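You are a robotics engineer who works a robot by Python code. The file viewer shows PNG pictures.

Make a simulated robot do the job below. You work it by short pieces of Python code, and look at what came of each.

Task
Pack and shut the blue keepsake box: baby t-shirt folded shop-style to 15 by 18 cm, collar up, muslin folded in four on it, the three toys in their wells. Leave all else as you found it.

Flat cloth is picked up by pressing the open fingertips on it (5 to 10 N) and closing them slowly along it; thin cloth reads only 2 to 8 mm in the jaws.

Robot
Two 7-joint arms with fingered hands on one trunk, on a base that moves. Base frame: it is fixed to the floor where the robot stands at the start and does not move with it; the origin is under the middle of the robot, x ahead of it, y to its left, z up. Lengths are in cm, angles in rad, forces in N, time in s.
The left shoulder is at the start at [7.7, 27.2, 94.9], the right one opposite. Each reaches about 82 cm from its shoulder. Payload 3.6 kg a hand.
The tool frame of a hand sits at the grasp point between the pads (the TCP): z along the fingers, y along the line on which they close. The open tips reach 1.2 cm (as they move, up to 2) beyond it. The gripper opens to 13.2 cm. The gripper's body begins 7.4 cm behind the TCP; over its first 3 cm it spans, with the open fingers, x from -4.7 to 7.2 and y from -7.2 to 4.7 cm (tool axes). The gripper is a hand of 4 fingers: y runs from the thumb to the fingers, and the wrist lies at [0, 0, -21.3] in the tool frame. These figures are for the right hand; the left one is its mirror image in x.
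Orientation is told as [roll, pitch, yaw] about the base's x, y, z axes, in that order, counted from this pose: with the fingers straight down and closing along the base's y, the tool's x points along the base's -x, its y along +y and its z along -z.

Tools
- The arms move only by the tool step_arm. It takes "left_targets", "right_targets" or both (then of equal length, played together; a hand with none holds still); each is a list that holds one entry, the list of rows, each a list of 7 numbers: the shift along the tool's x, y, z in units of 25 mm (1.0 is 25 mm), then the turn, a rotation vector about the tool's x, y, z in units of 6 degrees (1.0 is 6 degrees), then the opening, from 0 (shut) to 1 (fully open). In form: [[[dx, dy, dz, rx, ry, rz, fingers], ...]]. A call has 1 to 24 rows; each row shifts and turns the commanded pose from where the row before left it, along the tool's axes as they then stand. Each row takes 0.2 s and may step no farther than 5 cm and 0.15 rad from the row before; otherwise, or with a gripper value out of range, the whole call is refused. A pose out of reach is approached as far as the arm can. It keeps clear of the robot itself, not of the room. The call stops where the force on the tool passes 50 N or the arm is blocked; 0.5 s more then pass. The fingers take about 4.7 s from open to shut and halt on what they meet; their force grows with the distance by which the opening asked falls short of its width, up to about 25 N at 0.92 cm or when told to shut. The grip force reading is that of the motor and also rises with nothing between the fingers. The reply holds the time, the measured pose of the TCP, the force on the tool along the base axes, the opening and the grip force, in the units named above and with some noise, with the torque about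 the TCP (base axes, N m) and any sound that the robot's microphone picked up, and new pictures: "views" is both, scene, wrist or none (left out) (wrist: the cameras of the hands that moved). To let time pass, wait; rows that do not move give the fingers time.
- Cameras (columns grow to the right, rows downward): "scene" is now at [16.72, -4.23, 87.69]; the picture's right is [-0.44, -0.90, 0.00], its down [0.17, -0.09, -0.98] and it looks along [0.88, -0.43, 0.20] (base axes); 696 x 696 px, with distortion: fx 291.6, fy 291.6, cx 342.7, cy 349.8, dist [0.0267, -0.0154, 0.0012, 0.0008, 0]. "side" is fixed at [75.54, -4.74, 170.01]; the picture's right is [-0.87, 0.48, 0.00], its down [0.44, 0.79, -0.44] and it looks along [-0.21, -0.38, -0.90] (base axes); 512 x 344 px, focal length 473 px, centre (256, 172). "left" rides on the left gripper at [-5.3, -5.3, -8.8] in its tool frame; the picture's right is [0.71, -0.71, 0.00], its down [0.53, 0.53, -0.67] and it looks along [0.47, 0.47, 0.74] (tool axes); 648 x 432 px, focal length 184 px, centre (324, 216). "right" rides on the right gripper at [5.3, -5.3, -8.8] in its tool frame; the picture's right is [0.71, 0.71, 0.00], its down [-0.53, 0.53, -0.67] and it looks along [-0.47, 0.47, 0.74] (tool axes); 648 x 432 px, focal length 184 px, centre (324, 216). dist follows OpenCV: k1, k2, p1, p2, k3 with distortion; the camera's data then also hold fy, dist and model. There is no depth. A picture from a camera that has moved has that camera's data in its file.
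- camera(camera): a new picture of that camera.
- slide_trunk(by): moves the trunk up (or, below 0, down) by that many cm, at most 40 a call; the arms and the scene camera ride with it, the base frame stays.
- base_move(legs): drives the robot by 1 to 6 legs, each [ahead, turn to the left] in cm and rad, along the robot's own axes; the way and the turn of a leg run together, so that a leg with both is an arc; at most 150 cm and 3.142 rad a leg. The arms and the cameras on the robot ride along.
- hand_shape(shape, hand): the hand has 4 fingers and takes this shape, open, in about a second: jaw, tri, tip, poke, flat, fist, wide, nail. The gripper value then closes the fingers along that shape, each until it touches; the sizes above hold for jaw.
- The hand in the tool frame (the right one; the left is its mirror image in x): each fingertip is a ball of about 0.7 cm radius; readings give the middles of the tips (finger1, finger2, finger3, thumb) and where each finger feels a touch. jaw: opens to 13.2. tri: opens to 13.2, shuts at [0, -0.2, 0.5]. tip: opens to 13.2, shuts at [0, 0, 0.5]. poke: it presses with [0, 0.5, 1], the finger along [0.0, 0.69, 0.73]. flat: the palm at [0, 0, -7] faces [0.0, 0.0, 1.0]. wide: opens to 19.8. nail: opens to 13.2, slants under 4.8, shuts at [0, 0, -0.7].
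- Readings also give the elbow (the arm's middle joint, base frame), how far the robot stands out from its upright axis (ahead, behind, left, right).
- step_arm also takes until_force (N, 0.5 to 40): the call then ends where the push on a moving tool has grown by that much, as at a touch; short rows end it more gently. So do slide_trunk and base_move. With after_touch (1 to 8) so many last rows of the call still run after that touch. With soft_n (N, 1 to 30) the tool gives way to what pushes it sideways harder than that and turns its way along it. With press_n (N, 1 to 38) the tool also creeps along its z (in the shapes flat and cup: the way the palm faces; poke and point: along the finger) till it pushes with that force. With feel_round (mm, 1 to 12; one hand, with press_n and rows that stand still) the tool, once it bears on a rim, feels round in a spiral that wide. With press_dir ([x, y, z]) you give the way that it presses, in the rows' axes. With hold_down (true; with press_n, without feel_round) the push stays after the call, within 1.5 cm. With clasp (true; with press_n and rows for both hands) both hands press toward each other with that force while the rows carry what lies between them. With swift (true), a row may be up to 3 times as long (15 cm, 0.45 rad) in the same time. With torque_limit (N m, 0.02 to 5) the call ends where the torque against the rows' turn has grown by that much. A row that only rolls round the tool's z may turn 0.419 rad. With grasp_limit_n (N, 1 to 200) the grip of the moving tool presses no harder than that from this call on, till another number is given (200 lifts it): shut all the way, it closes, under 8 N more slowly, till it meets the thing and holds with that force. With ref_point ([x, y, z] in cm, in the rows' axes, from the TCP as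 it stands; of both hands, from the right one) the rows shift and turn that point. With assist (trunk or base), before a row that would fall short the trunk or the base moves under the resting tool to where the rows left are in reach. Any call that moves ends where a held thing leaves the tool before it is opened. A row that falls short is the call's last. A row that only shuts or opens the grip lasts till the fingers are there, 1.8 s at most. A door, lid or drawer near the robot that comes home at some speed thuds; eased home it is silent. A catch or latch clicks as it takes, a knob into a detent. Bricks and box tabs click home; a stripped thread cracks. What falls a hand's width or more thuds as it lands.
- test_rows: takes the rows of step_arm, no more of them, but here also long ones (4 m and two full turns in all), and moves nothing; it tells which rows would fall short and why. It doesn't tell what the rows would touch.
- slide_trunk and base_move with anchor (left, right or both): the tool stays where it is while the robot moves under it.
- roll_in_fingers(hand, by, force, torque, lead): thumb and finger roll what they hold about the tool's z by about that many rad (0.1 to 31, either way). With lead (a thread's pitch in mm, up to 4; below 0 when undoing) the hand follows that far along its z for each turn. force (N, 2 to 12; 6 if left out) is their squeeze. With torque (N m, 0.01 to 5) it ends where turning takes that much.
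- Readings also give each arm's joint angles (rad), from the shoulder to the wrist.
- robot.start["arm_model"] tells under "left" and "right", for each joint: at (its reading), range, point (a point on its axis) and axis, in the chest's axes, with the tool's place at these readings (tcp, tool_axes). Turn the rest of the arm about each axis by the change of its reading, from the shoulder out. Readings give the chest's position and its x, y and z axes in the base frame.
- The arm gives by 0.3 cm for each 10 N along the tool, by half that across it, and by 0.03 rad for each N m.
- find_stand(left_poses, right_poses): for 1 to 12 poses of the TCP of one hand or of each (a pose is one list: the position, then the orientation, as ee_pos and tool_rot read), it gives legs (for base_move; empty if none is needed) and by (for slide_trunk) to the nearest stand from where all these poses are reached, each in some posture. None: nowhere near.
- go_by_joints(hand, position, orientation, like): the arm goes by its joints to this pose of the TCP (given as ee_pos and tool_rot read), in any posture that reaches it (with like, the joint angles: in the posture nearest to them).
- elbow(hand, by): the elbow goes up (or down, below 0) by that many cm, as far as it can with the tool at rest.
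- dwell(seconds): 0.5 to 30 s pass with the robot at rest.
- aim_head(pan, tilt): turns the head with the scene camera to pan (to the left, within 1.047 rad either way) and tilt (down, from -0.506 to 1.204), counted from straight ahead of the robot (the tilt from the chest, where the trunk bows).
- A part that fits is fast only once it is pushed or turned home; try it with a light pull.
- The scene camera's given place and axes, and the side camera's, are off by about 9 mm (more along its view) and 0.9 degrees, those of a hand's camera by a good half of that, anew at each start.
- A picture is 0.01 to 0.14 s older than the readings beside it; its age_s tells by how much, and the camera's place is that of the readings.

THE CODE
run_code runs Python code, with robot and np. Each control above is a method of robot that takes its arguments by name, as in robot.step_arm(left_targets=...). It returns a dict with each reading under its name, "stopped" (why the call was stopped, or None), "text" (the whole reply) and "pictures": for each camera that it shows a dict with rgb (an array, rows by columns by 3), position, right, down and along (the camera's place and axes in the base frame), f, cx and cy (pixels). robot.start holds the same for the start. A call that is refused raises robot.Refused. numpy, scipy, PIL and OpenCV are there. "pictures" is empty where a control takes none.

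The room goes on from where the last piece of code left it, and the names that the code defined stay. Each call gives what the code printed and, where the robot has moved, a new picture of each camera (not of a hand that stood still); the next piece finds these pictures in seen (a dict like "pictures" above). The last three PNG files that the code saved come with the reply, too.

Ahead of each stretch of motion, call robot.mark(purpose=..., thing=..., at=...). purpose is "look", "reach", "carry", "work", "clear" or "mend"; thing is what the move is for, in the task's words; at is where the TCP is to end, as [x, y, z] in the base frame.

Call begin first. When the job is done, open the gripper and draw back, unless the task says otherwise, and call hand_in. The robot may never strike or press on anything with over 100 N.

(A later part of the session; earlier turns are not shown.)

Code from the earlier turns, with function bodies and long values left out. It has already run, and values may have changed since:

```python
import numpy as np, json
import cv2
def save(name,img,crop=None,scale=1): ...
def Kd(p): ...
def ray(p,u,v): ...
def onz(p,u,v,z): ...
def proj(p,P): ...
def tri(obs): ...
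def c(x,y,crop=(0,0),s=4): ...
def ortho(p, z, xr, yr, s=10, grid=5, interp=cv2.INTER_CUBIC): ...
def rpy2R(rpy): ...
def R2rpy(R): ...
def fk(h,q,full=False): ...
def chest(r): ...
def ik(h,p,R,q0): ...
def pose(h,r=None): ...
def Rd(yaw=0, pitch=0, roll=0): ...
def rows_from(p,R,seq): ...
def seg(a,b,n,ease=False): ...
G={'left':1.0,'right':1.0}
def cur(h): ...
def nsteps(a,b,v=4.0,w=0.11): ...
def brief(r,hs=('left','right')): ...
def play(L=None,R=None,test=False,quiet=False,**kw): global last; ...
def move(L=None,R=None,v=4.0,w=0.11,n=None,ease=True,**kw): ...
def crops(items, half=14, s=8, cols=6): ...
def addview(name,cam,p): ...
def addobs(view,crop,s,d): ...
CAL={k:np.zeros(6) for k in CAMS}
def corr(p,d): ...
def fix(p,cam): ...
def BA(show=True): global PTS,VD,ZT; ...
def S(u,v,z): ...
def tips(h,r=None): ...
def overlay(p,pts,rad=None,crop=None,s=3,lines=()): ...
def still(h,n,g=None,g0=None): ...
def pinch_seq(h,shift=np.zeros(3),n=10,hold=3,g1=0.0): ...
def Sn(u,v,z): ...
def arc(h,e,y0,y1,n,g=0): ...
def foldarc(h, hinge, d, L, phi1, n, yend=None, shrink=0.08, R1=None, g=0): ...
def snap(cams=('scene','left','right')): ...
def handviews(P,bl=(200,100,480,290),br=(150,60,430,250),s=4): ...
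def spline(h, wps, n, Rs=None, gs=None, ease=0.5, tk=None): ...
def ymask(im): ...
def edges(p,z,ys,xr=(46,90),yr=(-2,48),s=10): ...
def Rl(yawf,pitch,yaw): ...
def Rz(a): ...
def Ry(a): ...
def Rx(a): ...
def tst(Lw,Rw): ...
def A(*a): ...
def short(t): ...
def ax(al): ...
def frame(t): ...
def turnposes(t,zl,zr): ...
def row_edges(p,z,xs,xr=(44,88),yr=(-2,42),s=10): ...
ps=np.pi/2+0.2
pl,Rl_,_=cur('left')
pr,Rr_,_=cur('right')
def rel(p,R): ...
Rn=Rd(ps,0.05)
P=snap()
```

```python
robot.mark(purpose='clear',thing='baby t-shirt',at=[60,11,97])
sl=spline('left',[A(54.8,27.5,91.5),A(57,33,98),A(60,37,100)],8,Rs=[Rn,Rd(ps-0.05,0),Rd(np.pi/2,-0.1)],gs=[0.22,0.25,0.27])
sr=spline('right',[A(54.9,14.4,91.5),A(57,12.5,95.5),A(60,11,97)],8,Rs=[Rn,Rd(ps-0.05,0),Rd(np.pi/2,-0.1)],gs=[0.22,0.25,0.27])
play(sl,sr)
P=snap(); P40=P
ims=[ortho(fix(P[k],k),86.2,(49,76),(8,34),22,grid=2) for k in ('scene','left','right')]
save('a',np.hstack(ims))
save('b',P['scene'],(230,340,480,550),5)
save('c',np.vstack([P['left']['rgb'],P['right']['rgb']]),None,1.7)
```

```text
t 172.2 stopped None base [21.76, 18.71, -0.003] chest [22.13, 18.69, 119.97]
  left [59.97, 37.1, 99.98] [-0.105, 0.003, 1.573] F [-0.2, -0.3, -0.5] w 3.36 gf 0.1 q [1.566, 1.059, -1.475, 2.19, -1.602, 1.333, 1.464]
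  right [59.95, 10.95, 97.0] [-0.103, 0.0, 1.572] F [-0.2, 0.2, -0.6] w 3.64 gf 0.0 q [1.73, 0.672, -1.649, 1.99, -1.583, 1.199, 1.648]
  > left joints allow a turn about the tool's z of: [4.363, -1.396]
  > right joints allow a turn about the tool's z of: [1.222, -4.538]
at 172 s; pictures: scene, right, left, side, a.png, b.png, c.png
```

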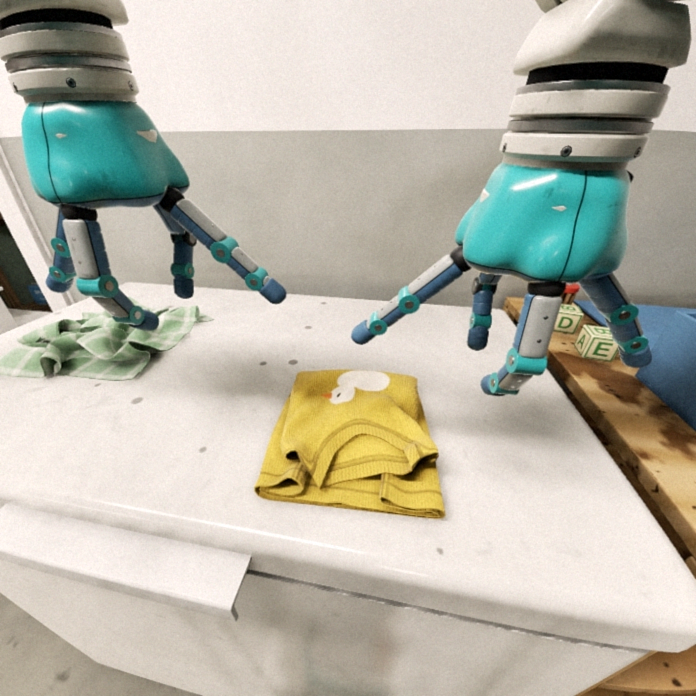

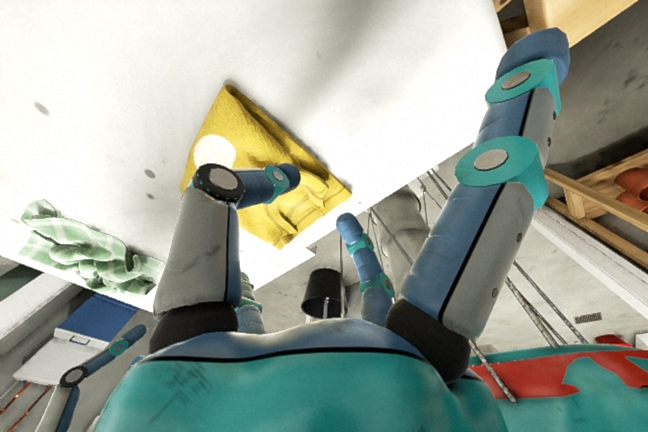

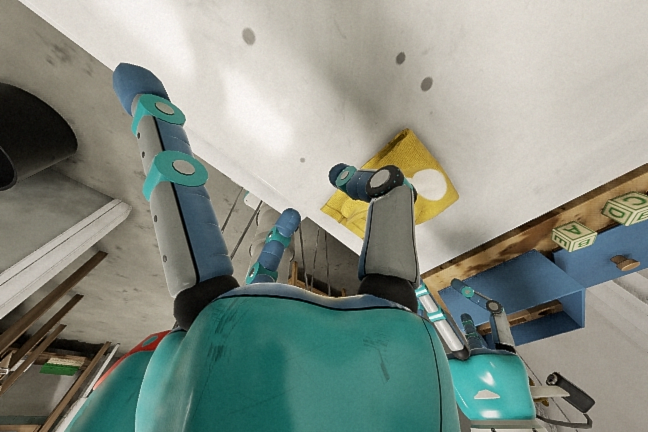

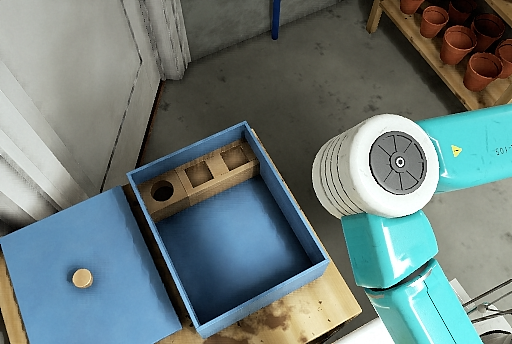

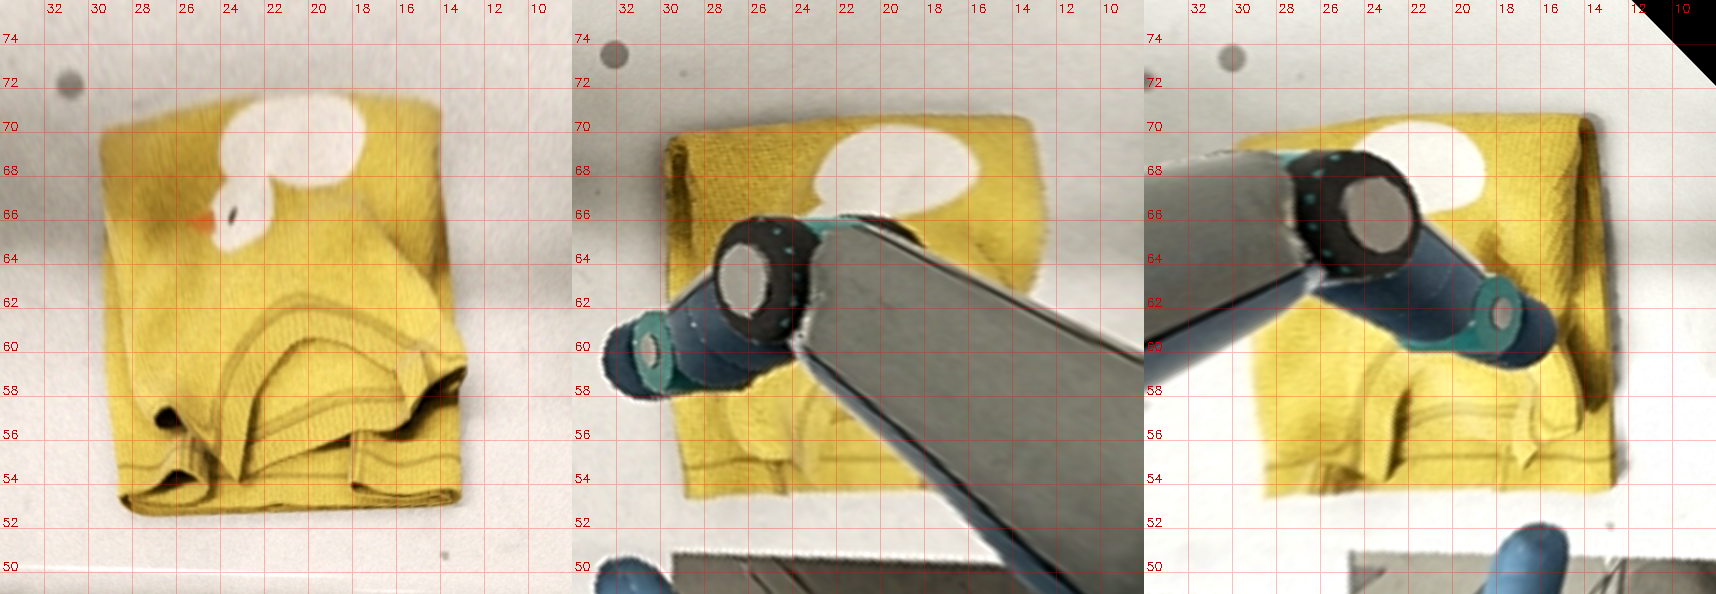

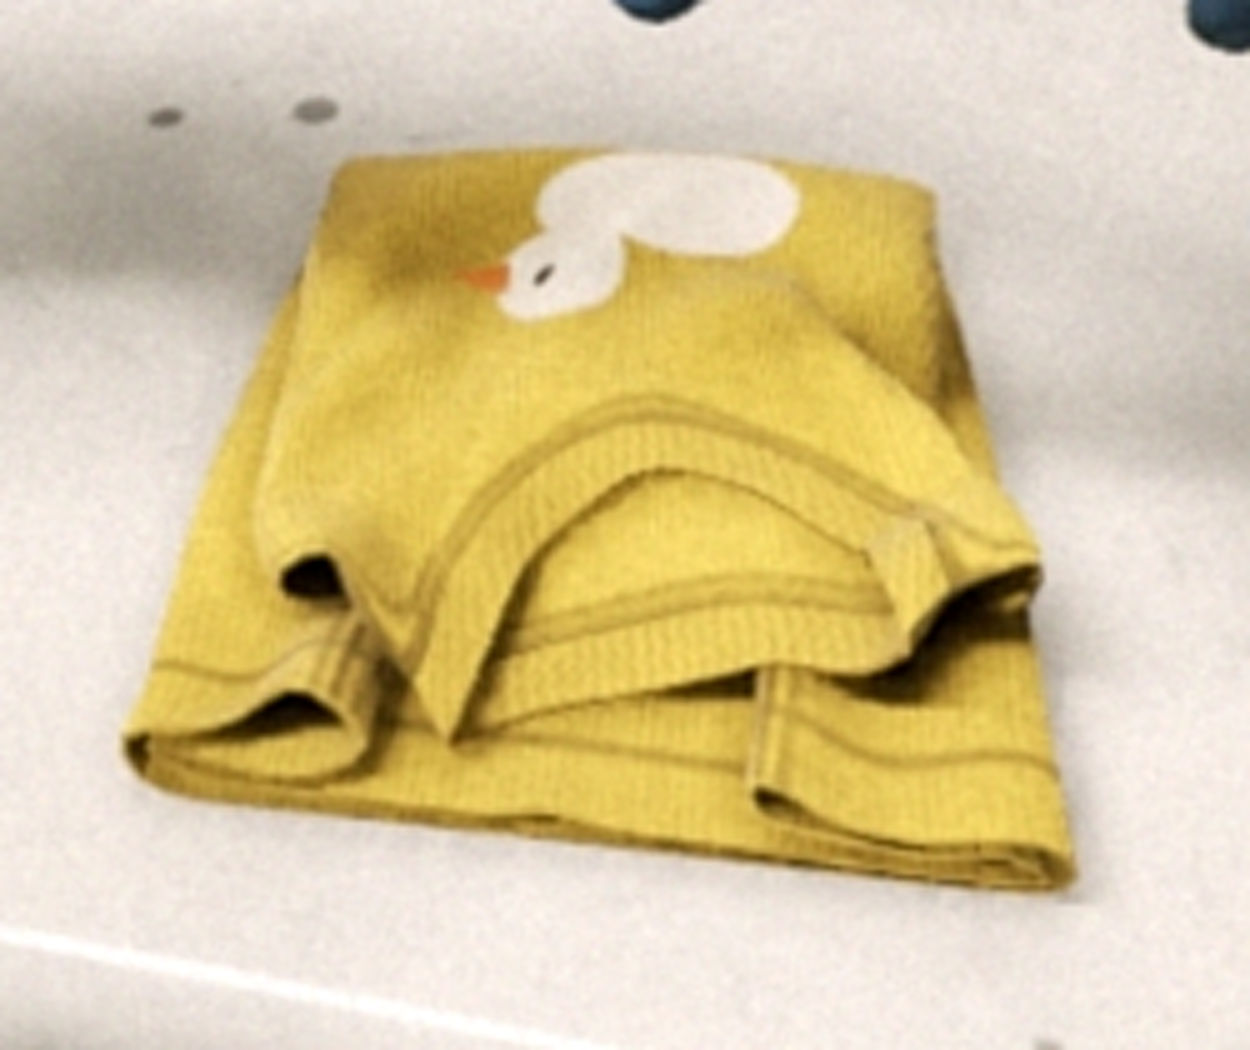

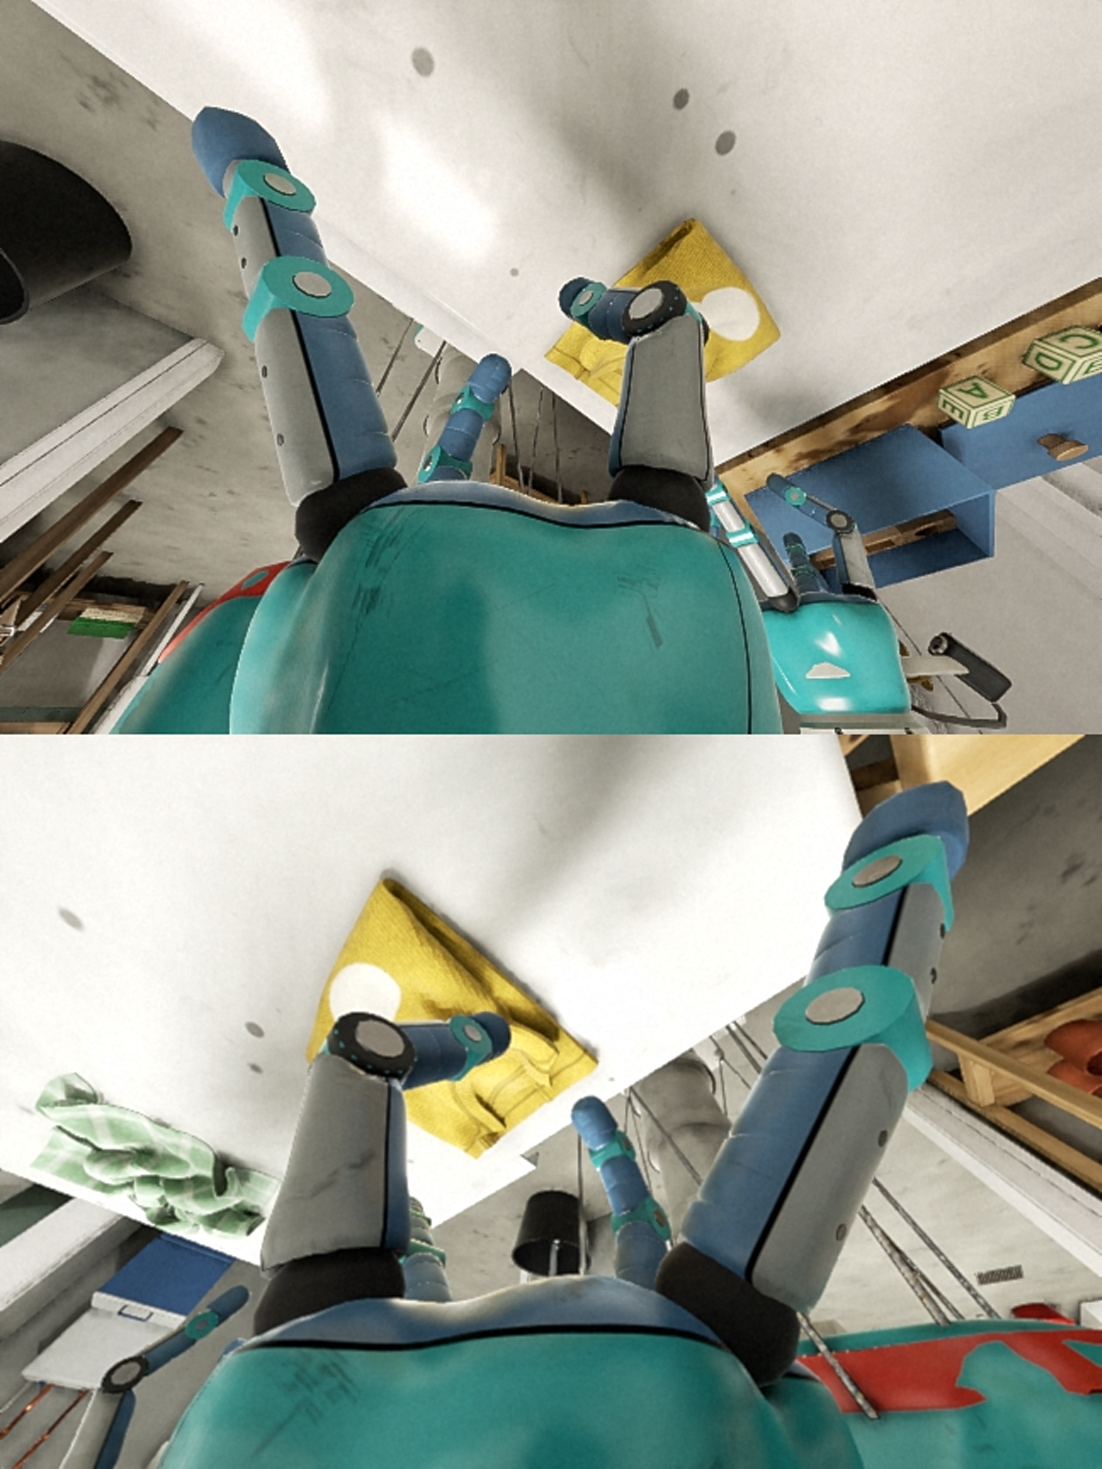

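```python
for k in ('left','right'):
    print(k,[ (j['range'],j['point']) for j in robot.start['arm_model'][k]['joints']] if 'joints' in robot.start['arm_model'][k] else robot.start['arm_model'][k])
pk=(A(69.5,21,87),Rd(np.pi/2),0.2)
for yaw,roll in ((0,0),(0,-0.25),(0,-0.5),(np.pi,0),(np.pi,-0.3)):
    W=[pk,(A(68,21,112),Rd(np.pi/2),0),(A(66.5,-22,113),Rd(yaw,0,roll),0),(A(66.5,-22,104),Rd(yaw,0,roll),0),(A(66.5,-28,96),Rd(yaw,0,roll),0),(A(66.5,-34,87),Rd(yaw,0,roll),0)]
    print(yaw,roll,short(tst(None,W)))
```

```text
left {'at': [2.57384, 0.53809, -1.43309, 1.34844, -0.75171, 1.70135, -0.15673], 'range': [[-1.15192, 2.96706], [-0.40143, 2.56563], [-2.56563, 2.56563], [0.03491, 2.51327], [-2.86234, 2.86234], [-2.00713, 2.00713], [-3.00197, 3.00197]], 'point': [[1.89, 21.46, 0.13], [2.97, 27.17, 3.68], [7.86, 27.01, 11.66], [19.28, 23.73, 30.21], [21.91, 15.31, 34.16], [24.35, -3.86, 37.35], [25.42, -3.89, 31.95]], 'axis': [[0.0002, -0.9554, -0.2955], [-0.8436, -0.1589, 0.513], [-0.5218, 0.0167, -0.8529], [0.853, 0.0218, -0.5214], [-0.1247, 0.9787, -0.163], [0.9692, 0.1553, 0.1911], [-0.1943, 0.0057, 0.9809]], 'slides': [False, False, False, False, False, False, False], 'tcp': [28.49, -3.98, 16.47], 'tool_axes': [[-0.9809, 0.0008, -0.1943], [0.0019, 1.0, -0.0054], [0.1943, -0.0057, -0.9809]]}
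right {'at': [2.91697, 1.63241, -2.00503, 1.78879, -0.86254, 2.01202, 2.30733], 'range': [[-1.15192, 2.96706], [-0.40143, 2.56563], [-2.56563, 2.56563], [0.03491, 2.51327], [-2.86234, 2.86234], [-2.00713, 2.00713], [-3.00197, 3.00197]], 'point': [[1.89, -21.45, 0.14], [2.34, -27.08, 3.93], [2.83, -35.14, 8.68], [5.73, -52.67, 21.7], [11.61, -49.25, 28.57], [22.98, -37.37, 39.21], [24.02, -37.41, 33.81]], 'axis': [[-0.0003, -0.9553, 0.2956], [0.9751, -0.0658, -0.212], [0.0521, -0.8603, 0.5071], [-0.7938, 0.2724, 0.5438], [0.5804, 0.6067, 0.5432], [-0.6545, 0.7444, -0.1322], [0.1902, -0.007, -0.9817]], 'slides': [False, False, False, False, False, False, False], 'tcp': [27.03, -37.52, 18.31], 'tool_axes': [[-0.9817, 0.0054, -0.1903], [0.0066, 1.0, -0.0059], [0.1902, -0.007, -0.9817]]}
0 0 every row is in reach
0 -0.25 every row is in reach
0 -0.5 every row is in reach
3.141592653589793 0 every row is in reach
3.141592653589793 -0.3 every row is in reach
at 172 s; pictures: scene, side
```

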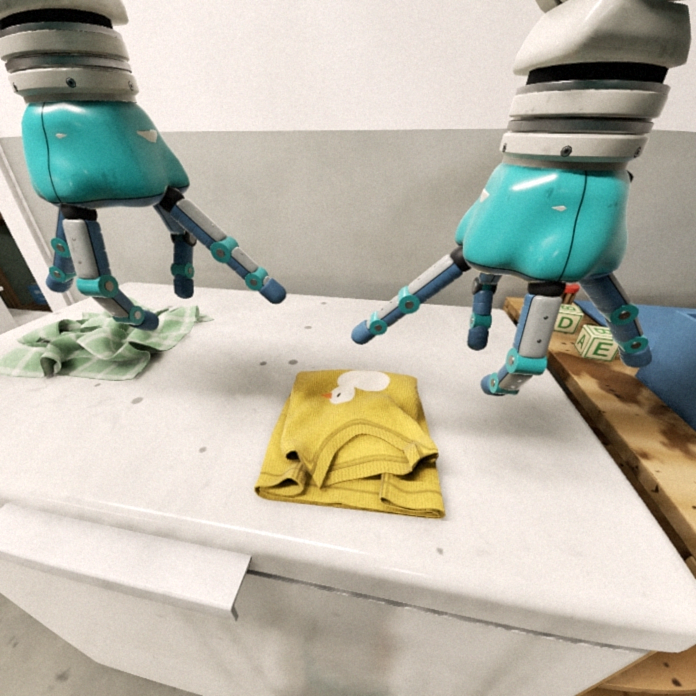

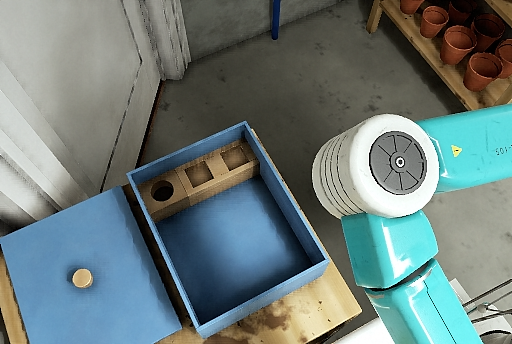

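```python
S=[robot.camera(camera='side')['pictures']['side'] for _ in range(6)]
Sm=dict(S[0]); Sm['rgb']=np.mean([s['rgb'].astype(float) for s in S],0).astype(np.uint8)
print(CAL)
Sf=fix(Sm,'side')
g_=dict(Sf); g_['rgb']=(255*(Sf['rgb']/255.)**0.6).astype(np.uint8)
save('a',g_,(110,110,340,344),5)
save('b',np.hstack([ortho(g_,z,(50,82),(-50,-12),20,grid=2) for z in (85.2,89.5)]))
```

```text
{'scene': array([ 0.82, -0.06,  0.1 , -0.  ,  0.01, -0.01]), 'left': array([ 0.66,  0.44, -0.91, -0.01,  0.01, -0.  ]), 'right': array([ 0.35,  0.39,  0.01, -0.  , -0.  , -0.  ]), 'side': array([-0.03,  0.06,  0.03, -0.01,  0.01, -0.01])}
at 172 s; pictures: a.png, b.png
```

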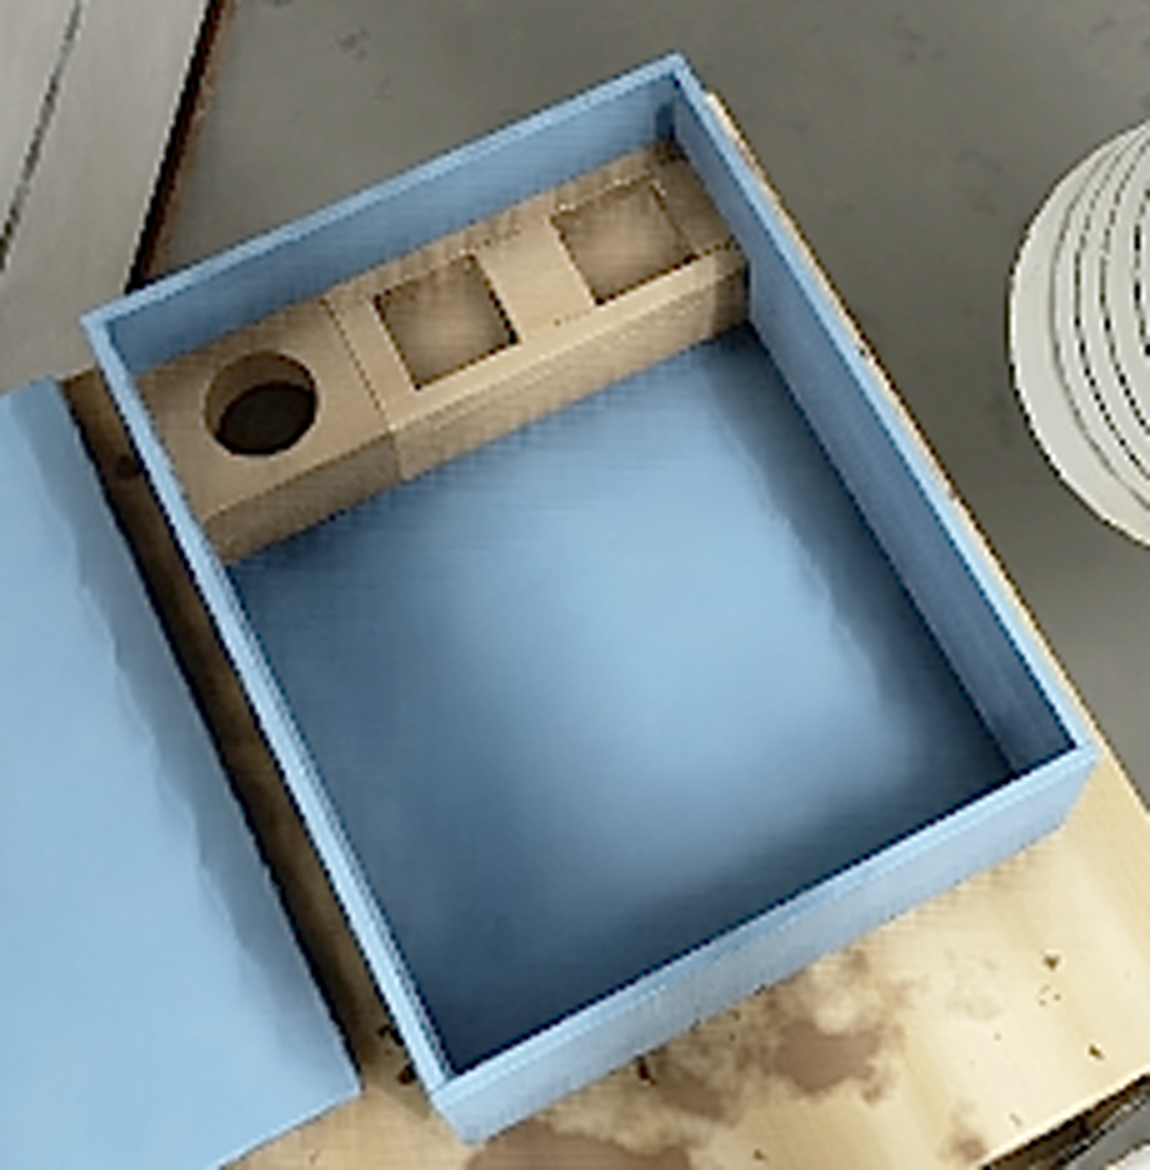

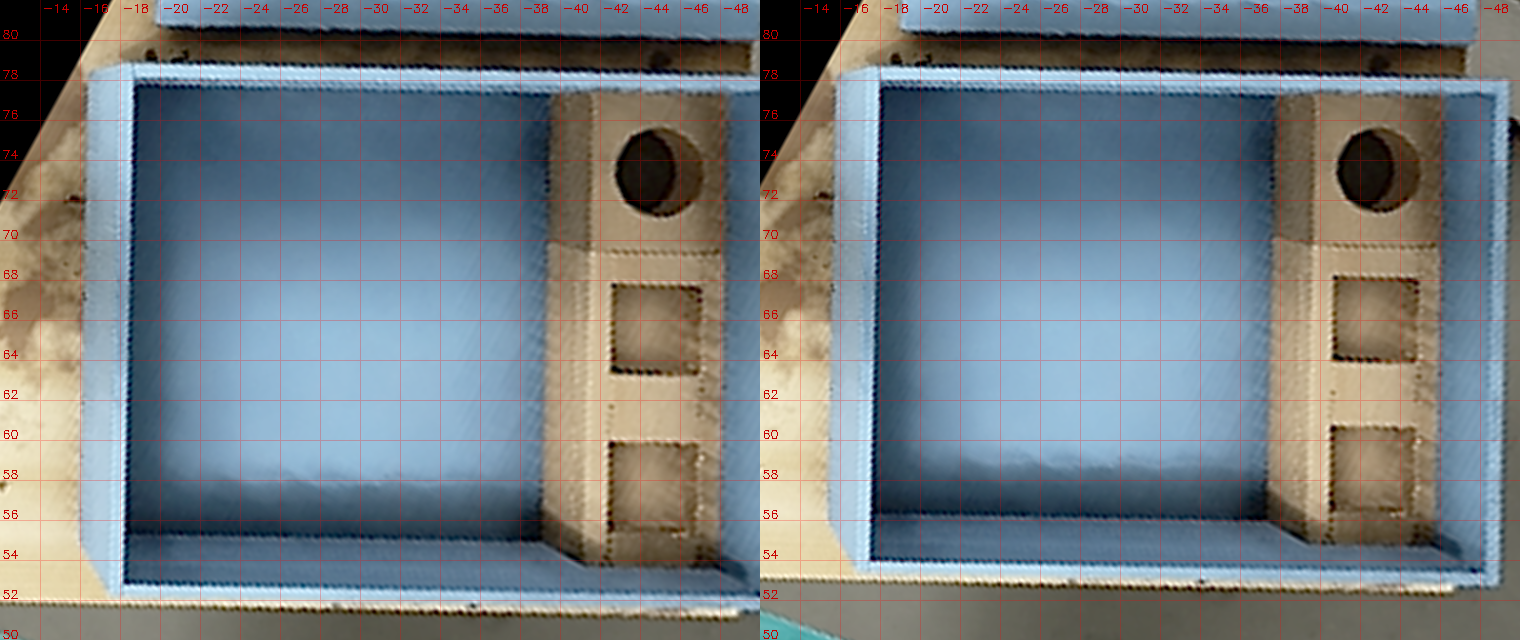

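```python
robot.mark(purpose='reach',thing='baby t-shirt',at=[68.6,21.5,90.5])
last=robot.hand_shape(shape='jaw',hand='left'); G['left']=1.0
last=robot.hand_shape(shape='jaw',hand='right'); G['right']=1.0
RLc=Rd(np.pi/2,0.08,-0.12); RRc=Rd(np.pi/2,0.08,0.12)
print(RLc[:,2],RRc[:,2])
print(short(tst([(A(68.2,28.3,90.5),RLc,0.24),(A(68.2,28.3,86.5),RLc,0.24),(A(68.2,27.6,86.5),RLc,0),(A(62,27.5,114),Rd(np.pi/2,-0.1),0)],
                [(A(69.1,14.8,90.5),RRc,0.24),(A(69.1,14.8,86.5),RRc,0.24),(A(69.1,15.5,86.5),RRc,0),(A(62,15.5,114),Rd(np.pi/2,-0.1),0)])))
print(last['left_fingertips'],last['right_fingertips'])
```

```text
[-0.08 -0.12 -0.99] [-0.08  0.12 -0.99]
every row is in reach
[[-7.27, 0.02, 0.53], [-0.02, 7.3, 0.48], [7.23, 0.04, 0.44], [-0.04, -7.34, 0.57]] [[7.24, -0.04, 0.57], [0.08, 7.0, 0.6], [-7.47, 0.04, 0.46], [-0.01, -7.08, 0.54]]
at 174 s; pictures: scene, right, left, side
```

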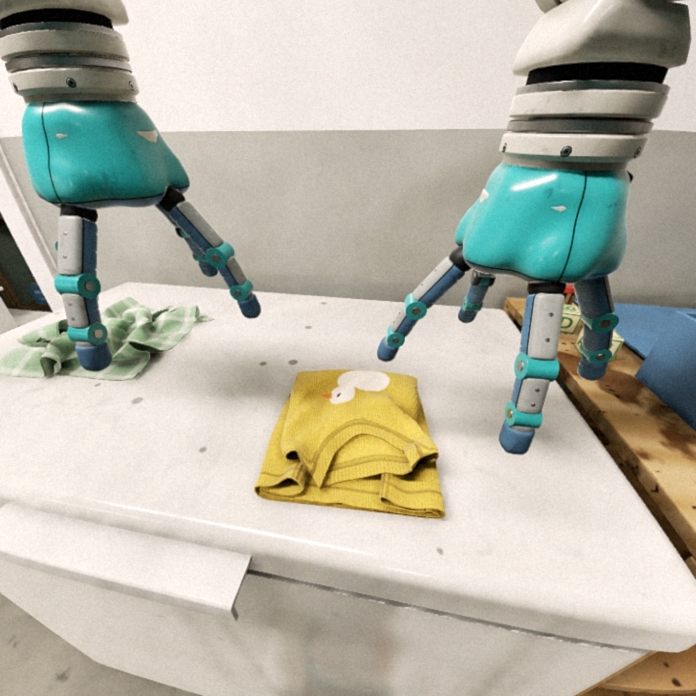

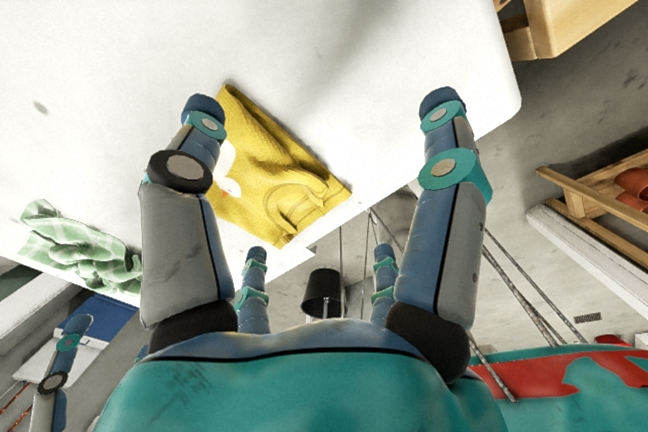

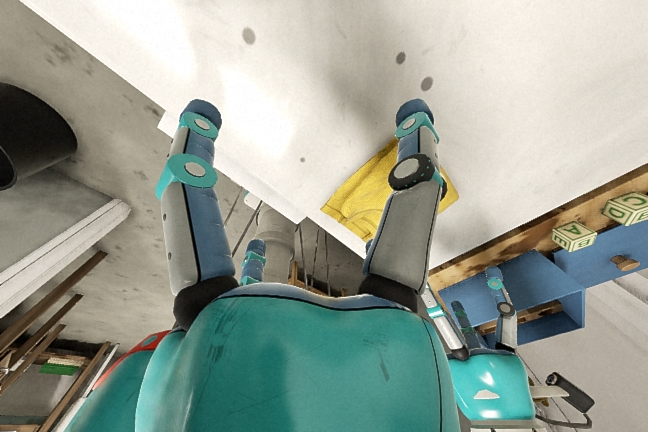

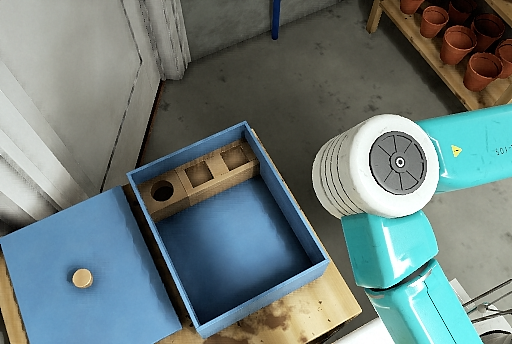

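```python
sl=spline('left',[A(65,32,95),A(68.1,28.4,90.2)],18,Rs=[Rd(np.pi/2,0.0,-0.06),RLc],gs=[0.55,0.25])
sr=spline('right',[A(65.5,12.8,94),A(69.0,14.8,90.2)],18,Rs=[Rd(np.pi/2,0.0,0.06),RRc],gs=[0.55,0.25])
play(sl,sr)
print(tips('left'),tips('right'))
P=snap(); P41=P
save('a',P['scene'],(200,250,520,550),4)
ims=[ortho(fix(P[k],k),86.0,(60,76),(8,34),30,grid=2) for k in ('scene','left','right')]
for im in ims:
    for h in ('left','right'):
        for t in tips(h):
            cv2.circle(im,(int((34-t[1])*30),int((76-t[0])*30)),21,(0,0,255),1)
save('b',np.vstack(ims))
```

```text
t 178.2 stopped None base [21.76, 18.71, -0.003] chest [22.16, 18.67, 119.8]
  left [68.02, 28.41, 90.16] [0.082, 0.117, 1.576] F [-0.1, 0.0, -0.3] w 3.2 gf 0.0 q [1.415, 0.654, -1.497, 1.538, -1.485, 1.229, 1.133]
  right [69.02, 14.81, 90.14] [0.082, -0.117, 1.561] F [-0.2, -0.3, -0.4] w 3.22 gf 0.1 q [1.531, 0.461, -1.604, 1.346, -1.368, 1.166, 1.124]
  > left joints allow a turn about the tool's z of: [4.014, -1.92]
  > right joints allow a turn about the tool's z of: [1.92, -4.014]
[[68.04 30.46 89.39]
 [65.84 28.31 89.81]
 [67.97 26.2  89.87]
 [70.19 28.33 89.54]] [[68.97 12.8  89.36]
 [66.83 14.92 89.84]
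 [68.98 16.94 89.93]
 [71.15 14.91 89.47]]
at 178 s; pictures: scene, right, left, side, a.png, b.png
```

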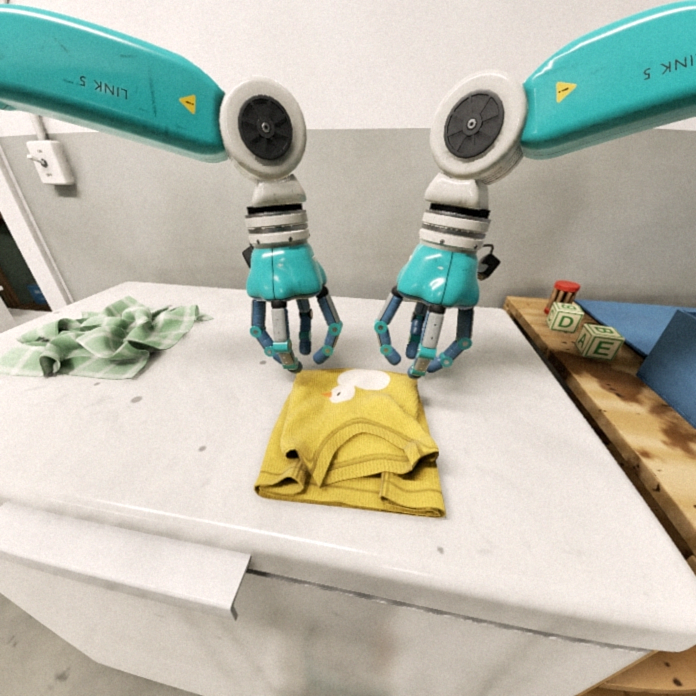

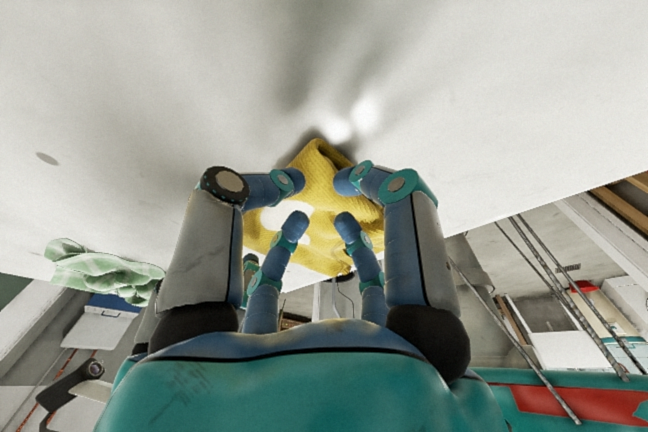

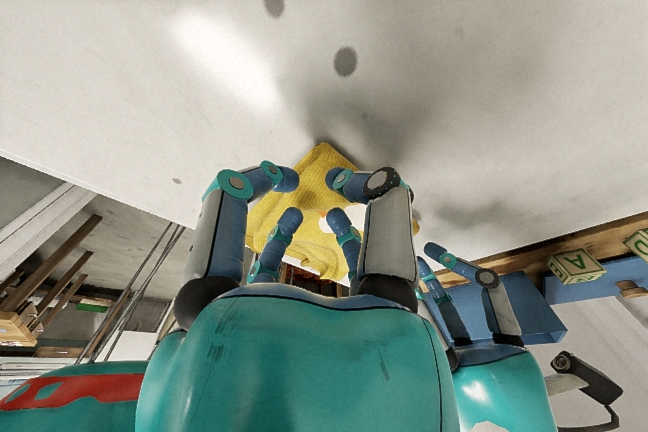

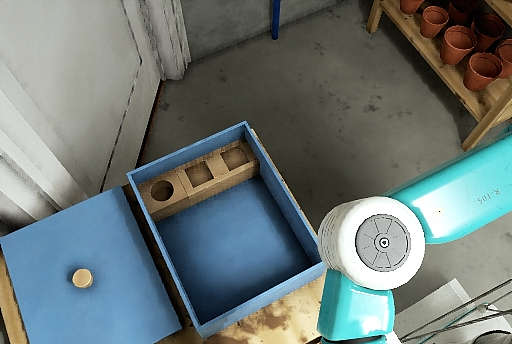

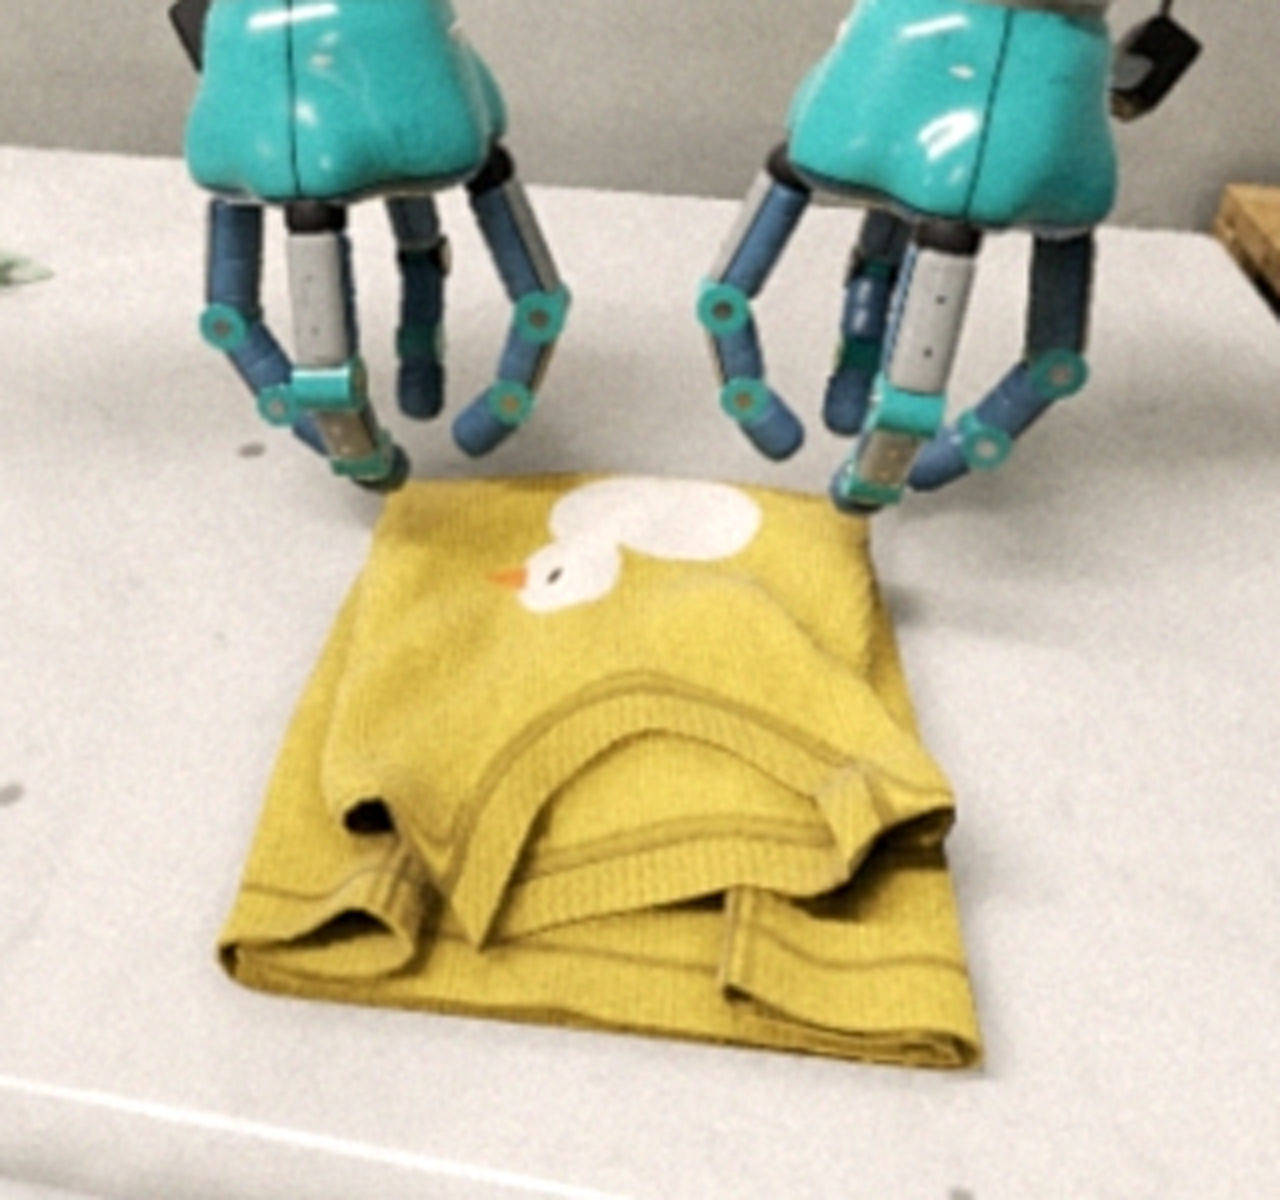

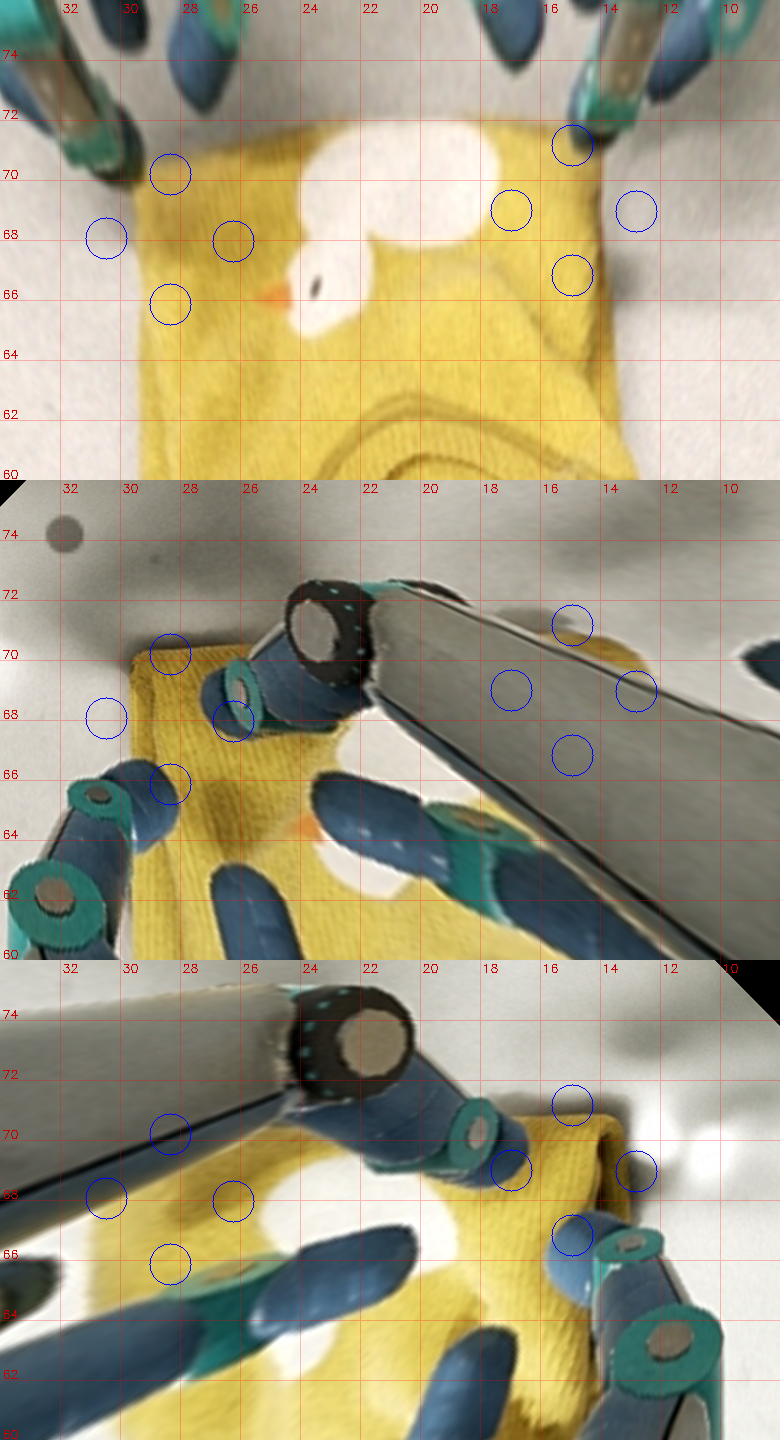

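```python
robot.mark(purpose='reach',thing='baby t-shirt',at=[68.9,21.5,86.5])
move(L=(A(68.5,28.35,87.0),RLc,0.25),R=(A(69.3,14.75,87.0),RRc,0.25),n=4,ease=True)
play(still('left',5),still('right',5),press_n=6)
print(tips('left'),tips('right'))
P=snap(); P42=P
save('a',P['scene'],(220,290,500,530),4.5)
save('b',handviews(P,(200,100,450,290),(200,100,450,290),4))
```

```text
t 179.5 stopped None base [21.76, 18.71, -0.003] chest [22.15, 18.67, 119.8]
  left [68.51, 28.35, 87.05] [0.084, 0.119, 1.585] F [-0.2, -0.1, 0.5] w 3.28 gf 0.0 q [1.37, 0.613, -1.52, 1.47, -1.517, 1.189, 1.108]
  right [69.35, 14.77, 87.1] [0.08, -0.117, 1.561] F [-0.3, 0.1, 0.2] w 3.2 gf 0.0 q [1.482, 0.422, -1.625, 1.286, -1.395, 1.131, 1.094]
  > left joints allow a turn about the tool's z of: [4.014, -1.92]
  > right joints allow a turn about the tool's z of: [1.92, -4.014]
t 181.0 stopped None base [21.76, 18.71, -0.003] chest [22.08, 18.66, 119.79]
  left [68.52, 28.26, 86.6] [0.082, 0.12, 1.585] F [-1.4, 0.6, 5.1] w 3.28 gf 0.0 q [1.363, 0.606, -1.522, 1.459, -1.52, 1.182, 1.101]
  right [69.24, 14.83, 86.43] [0.082, -0.119, 1.56] F [-0.1, 0.0, 4.2] w 3.22 gf 0.1 q [1.47, 0.414, -1.63, 1.274, -1.4, 1.122, 1.089]
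  > left_mean force: [-0.61, 0.32, 3.06]
  > right_mean force: [-0.17, -0.03, 2.51]
  > left joints allow a turn about the tool's z of: [4.014, -1.92]
  > right joints allow a turn about the tool's z of: [1.92, -4.014]
[[68.47 30.43 85.87]
 [66.15 28.26 86.28]
 [68.53 25.98 86.41]
 [70.76 28.26 85.91]] [[69.2  12.59 85.63]
 [67.   14.89 86.12]
 [69.24 17.18 86.26]
 [71.48 14.87 85.77]]
at 181 s; pictures: scene, right, left, side, a.png, b.png
```

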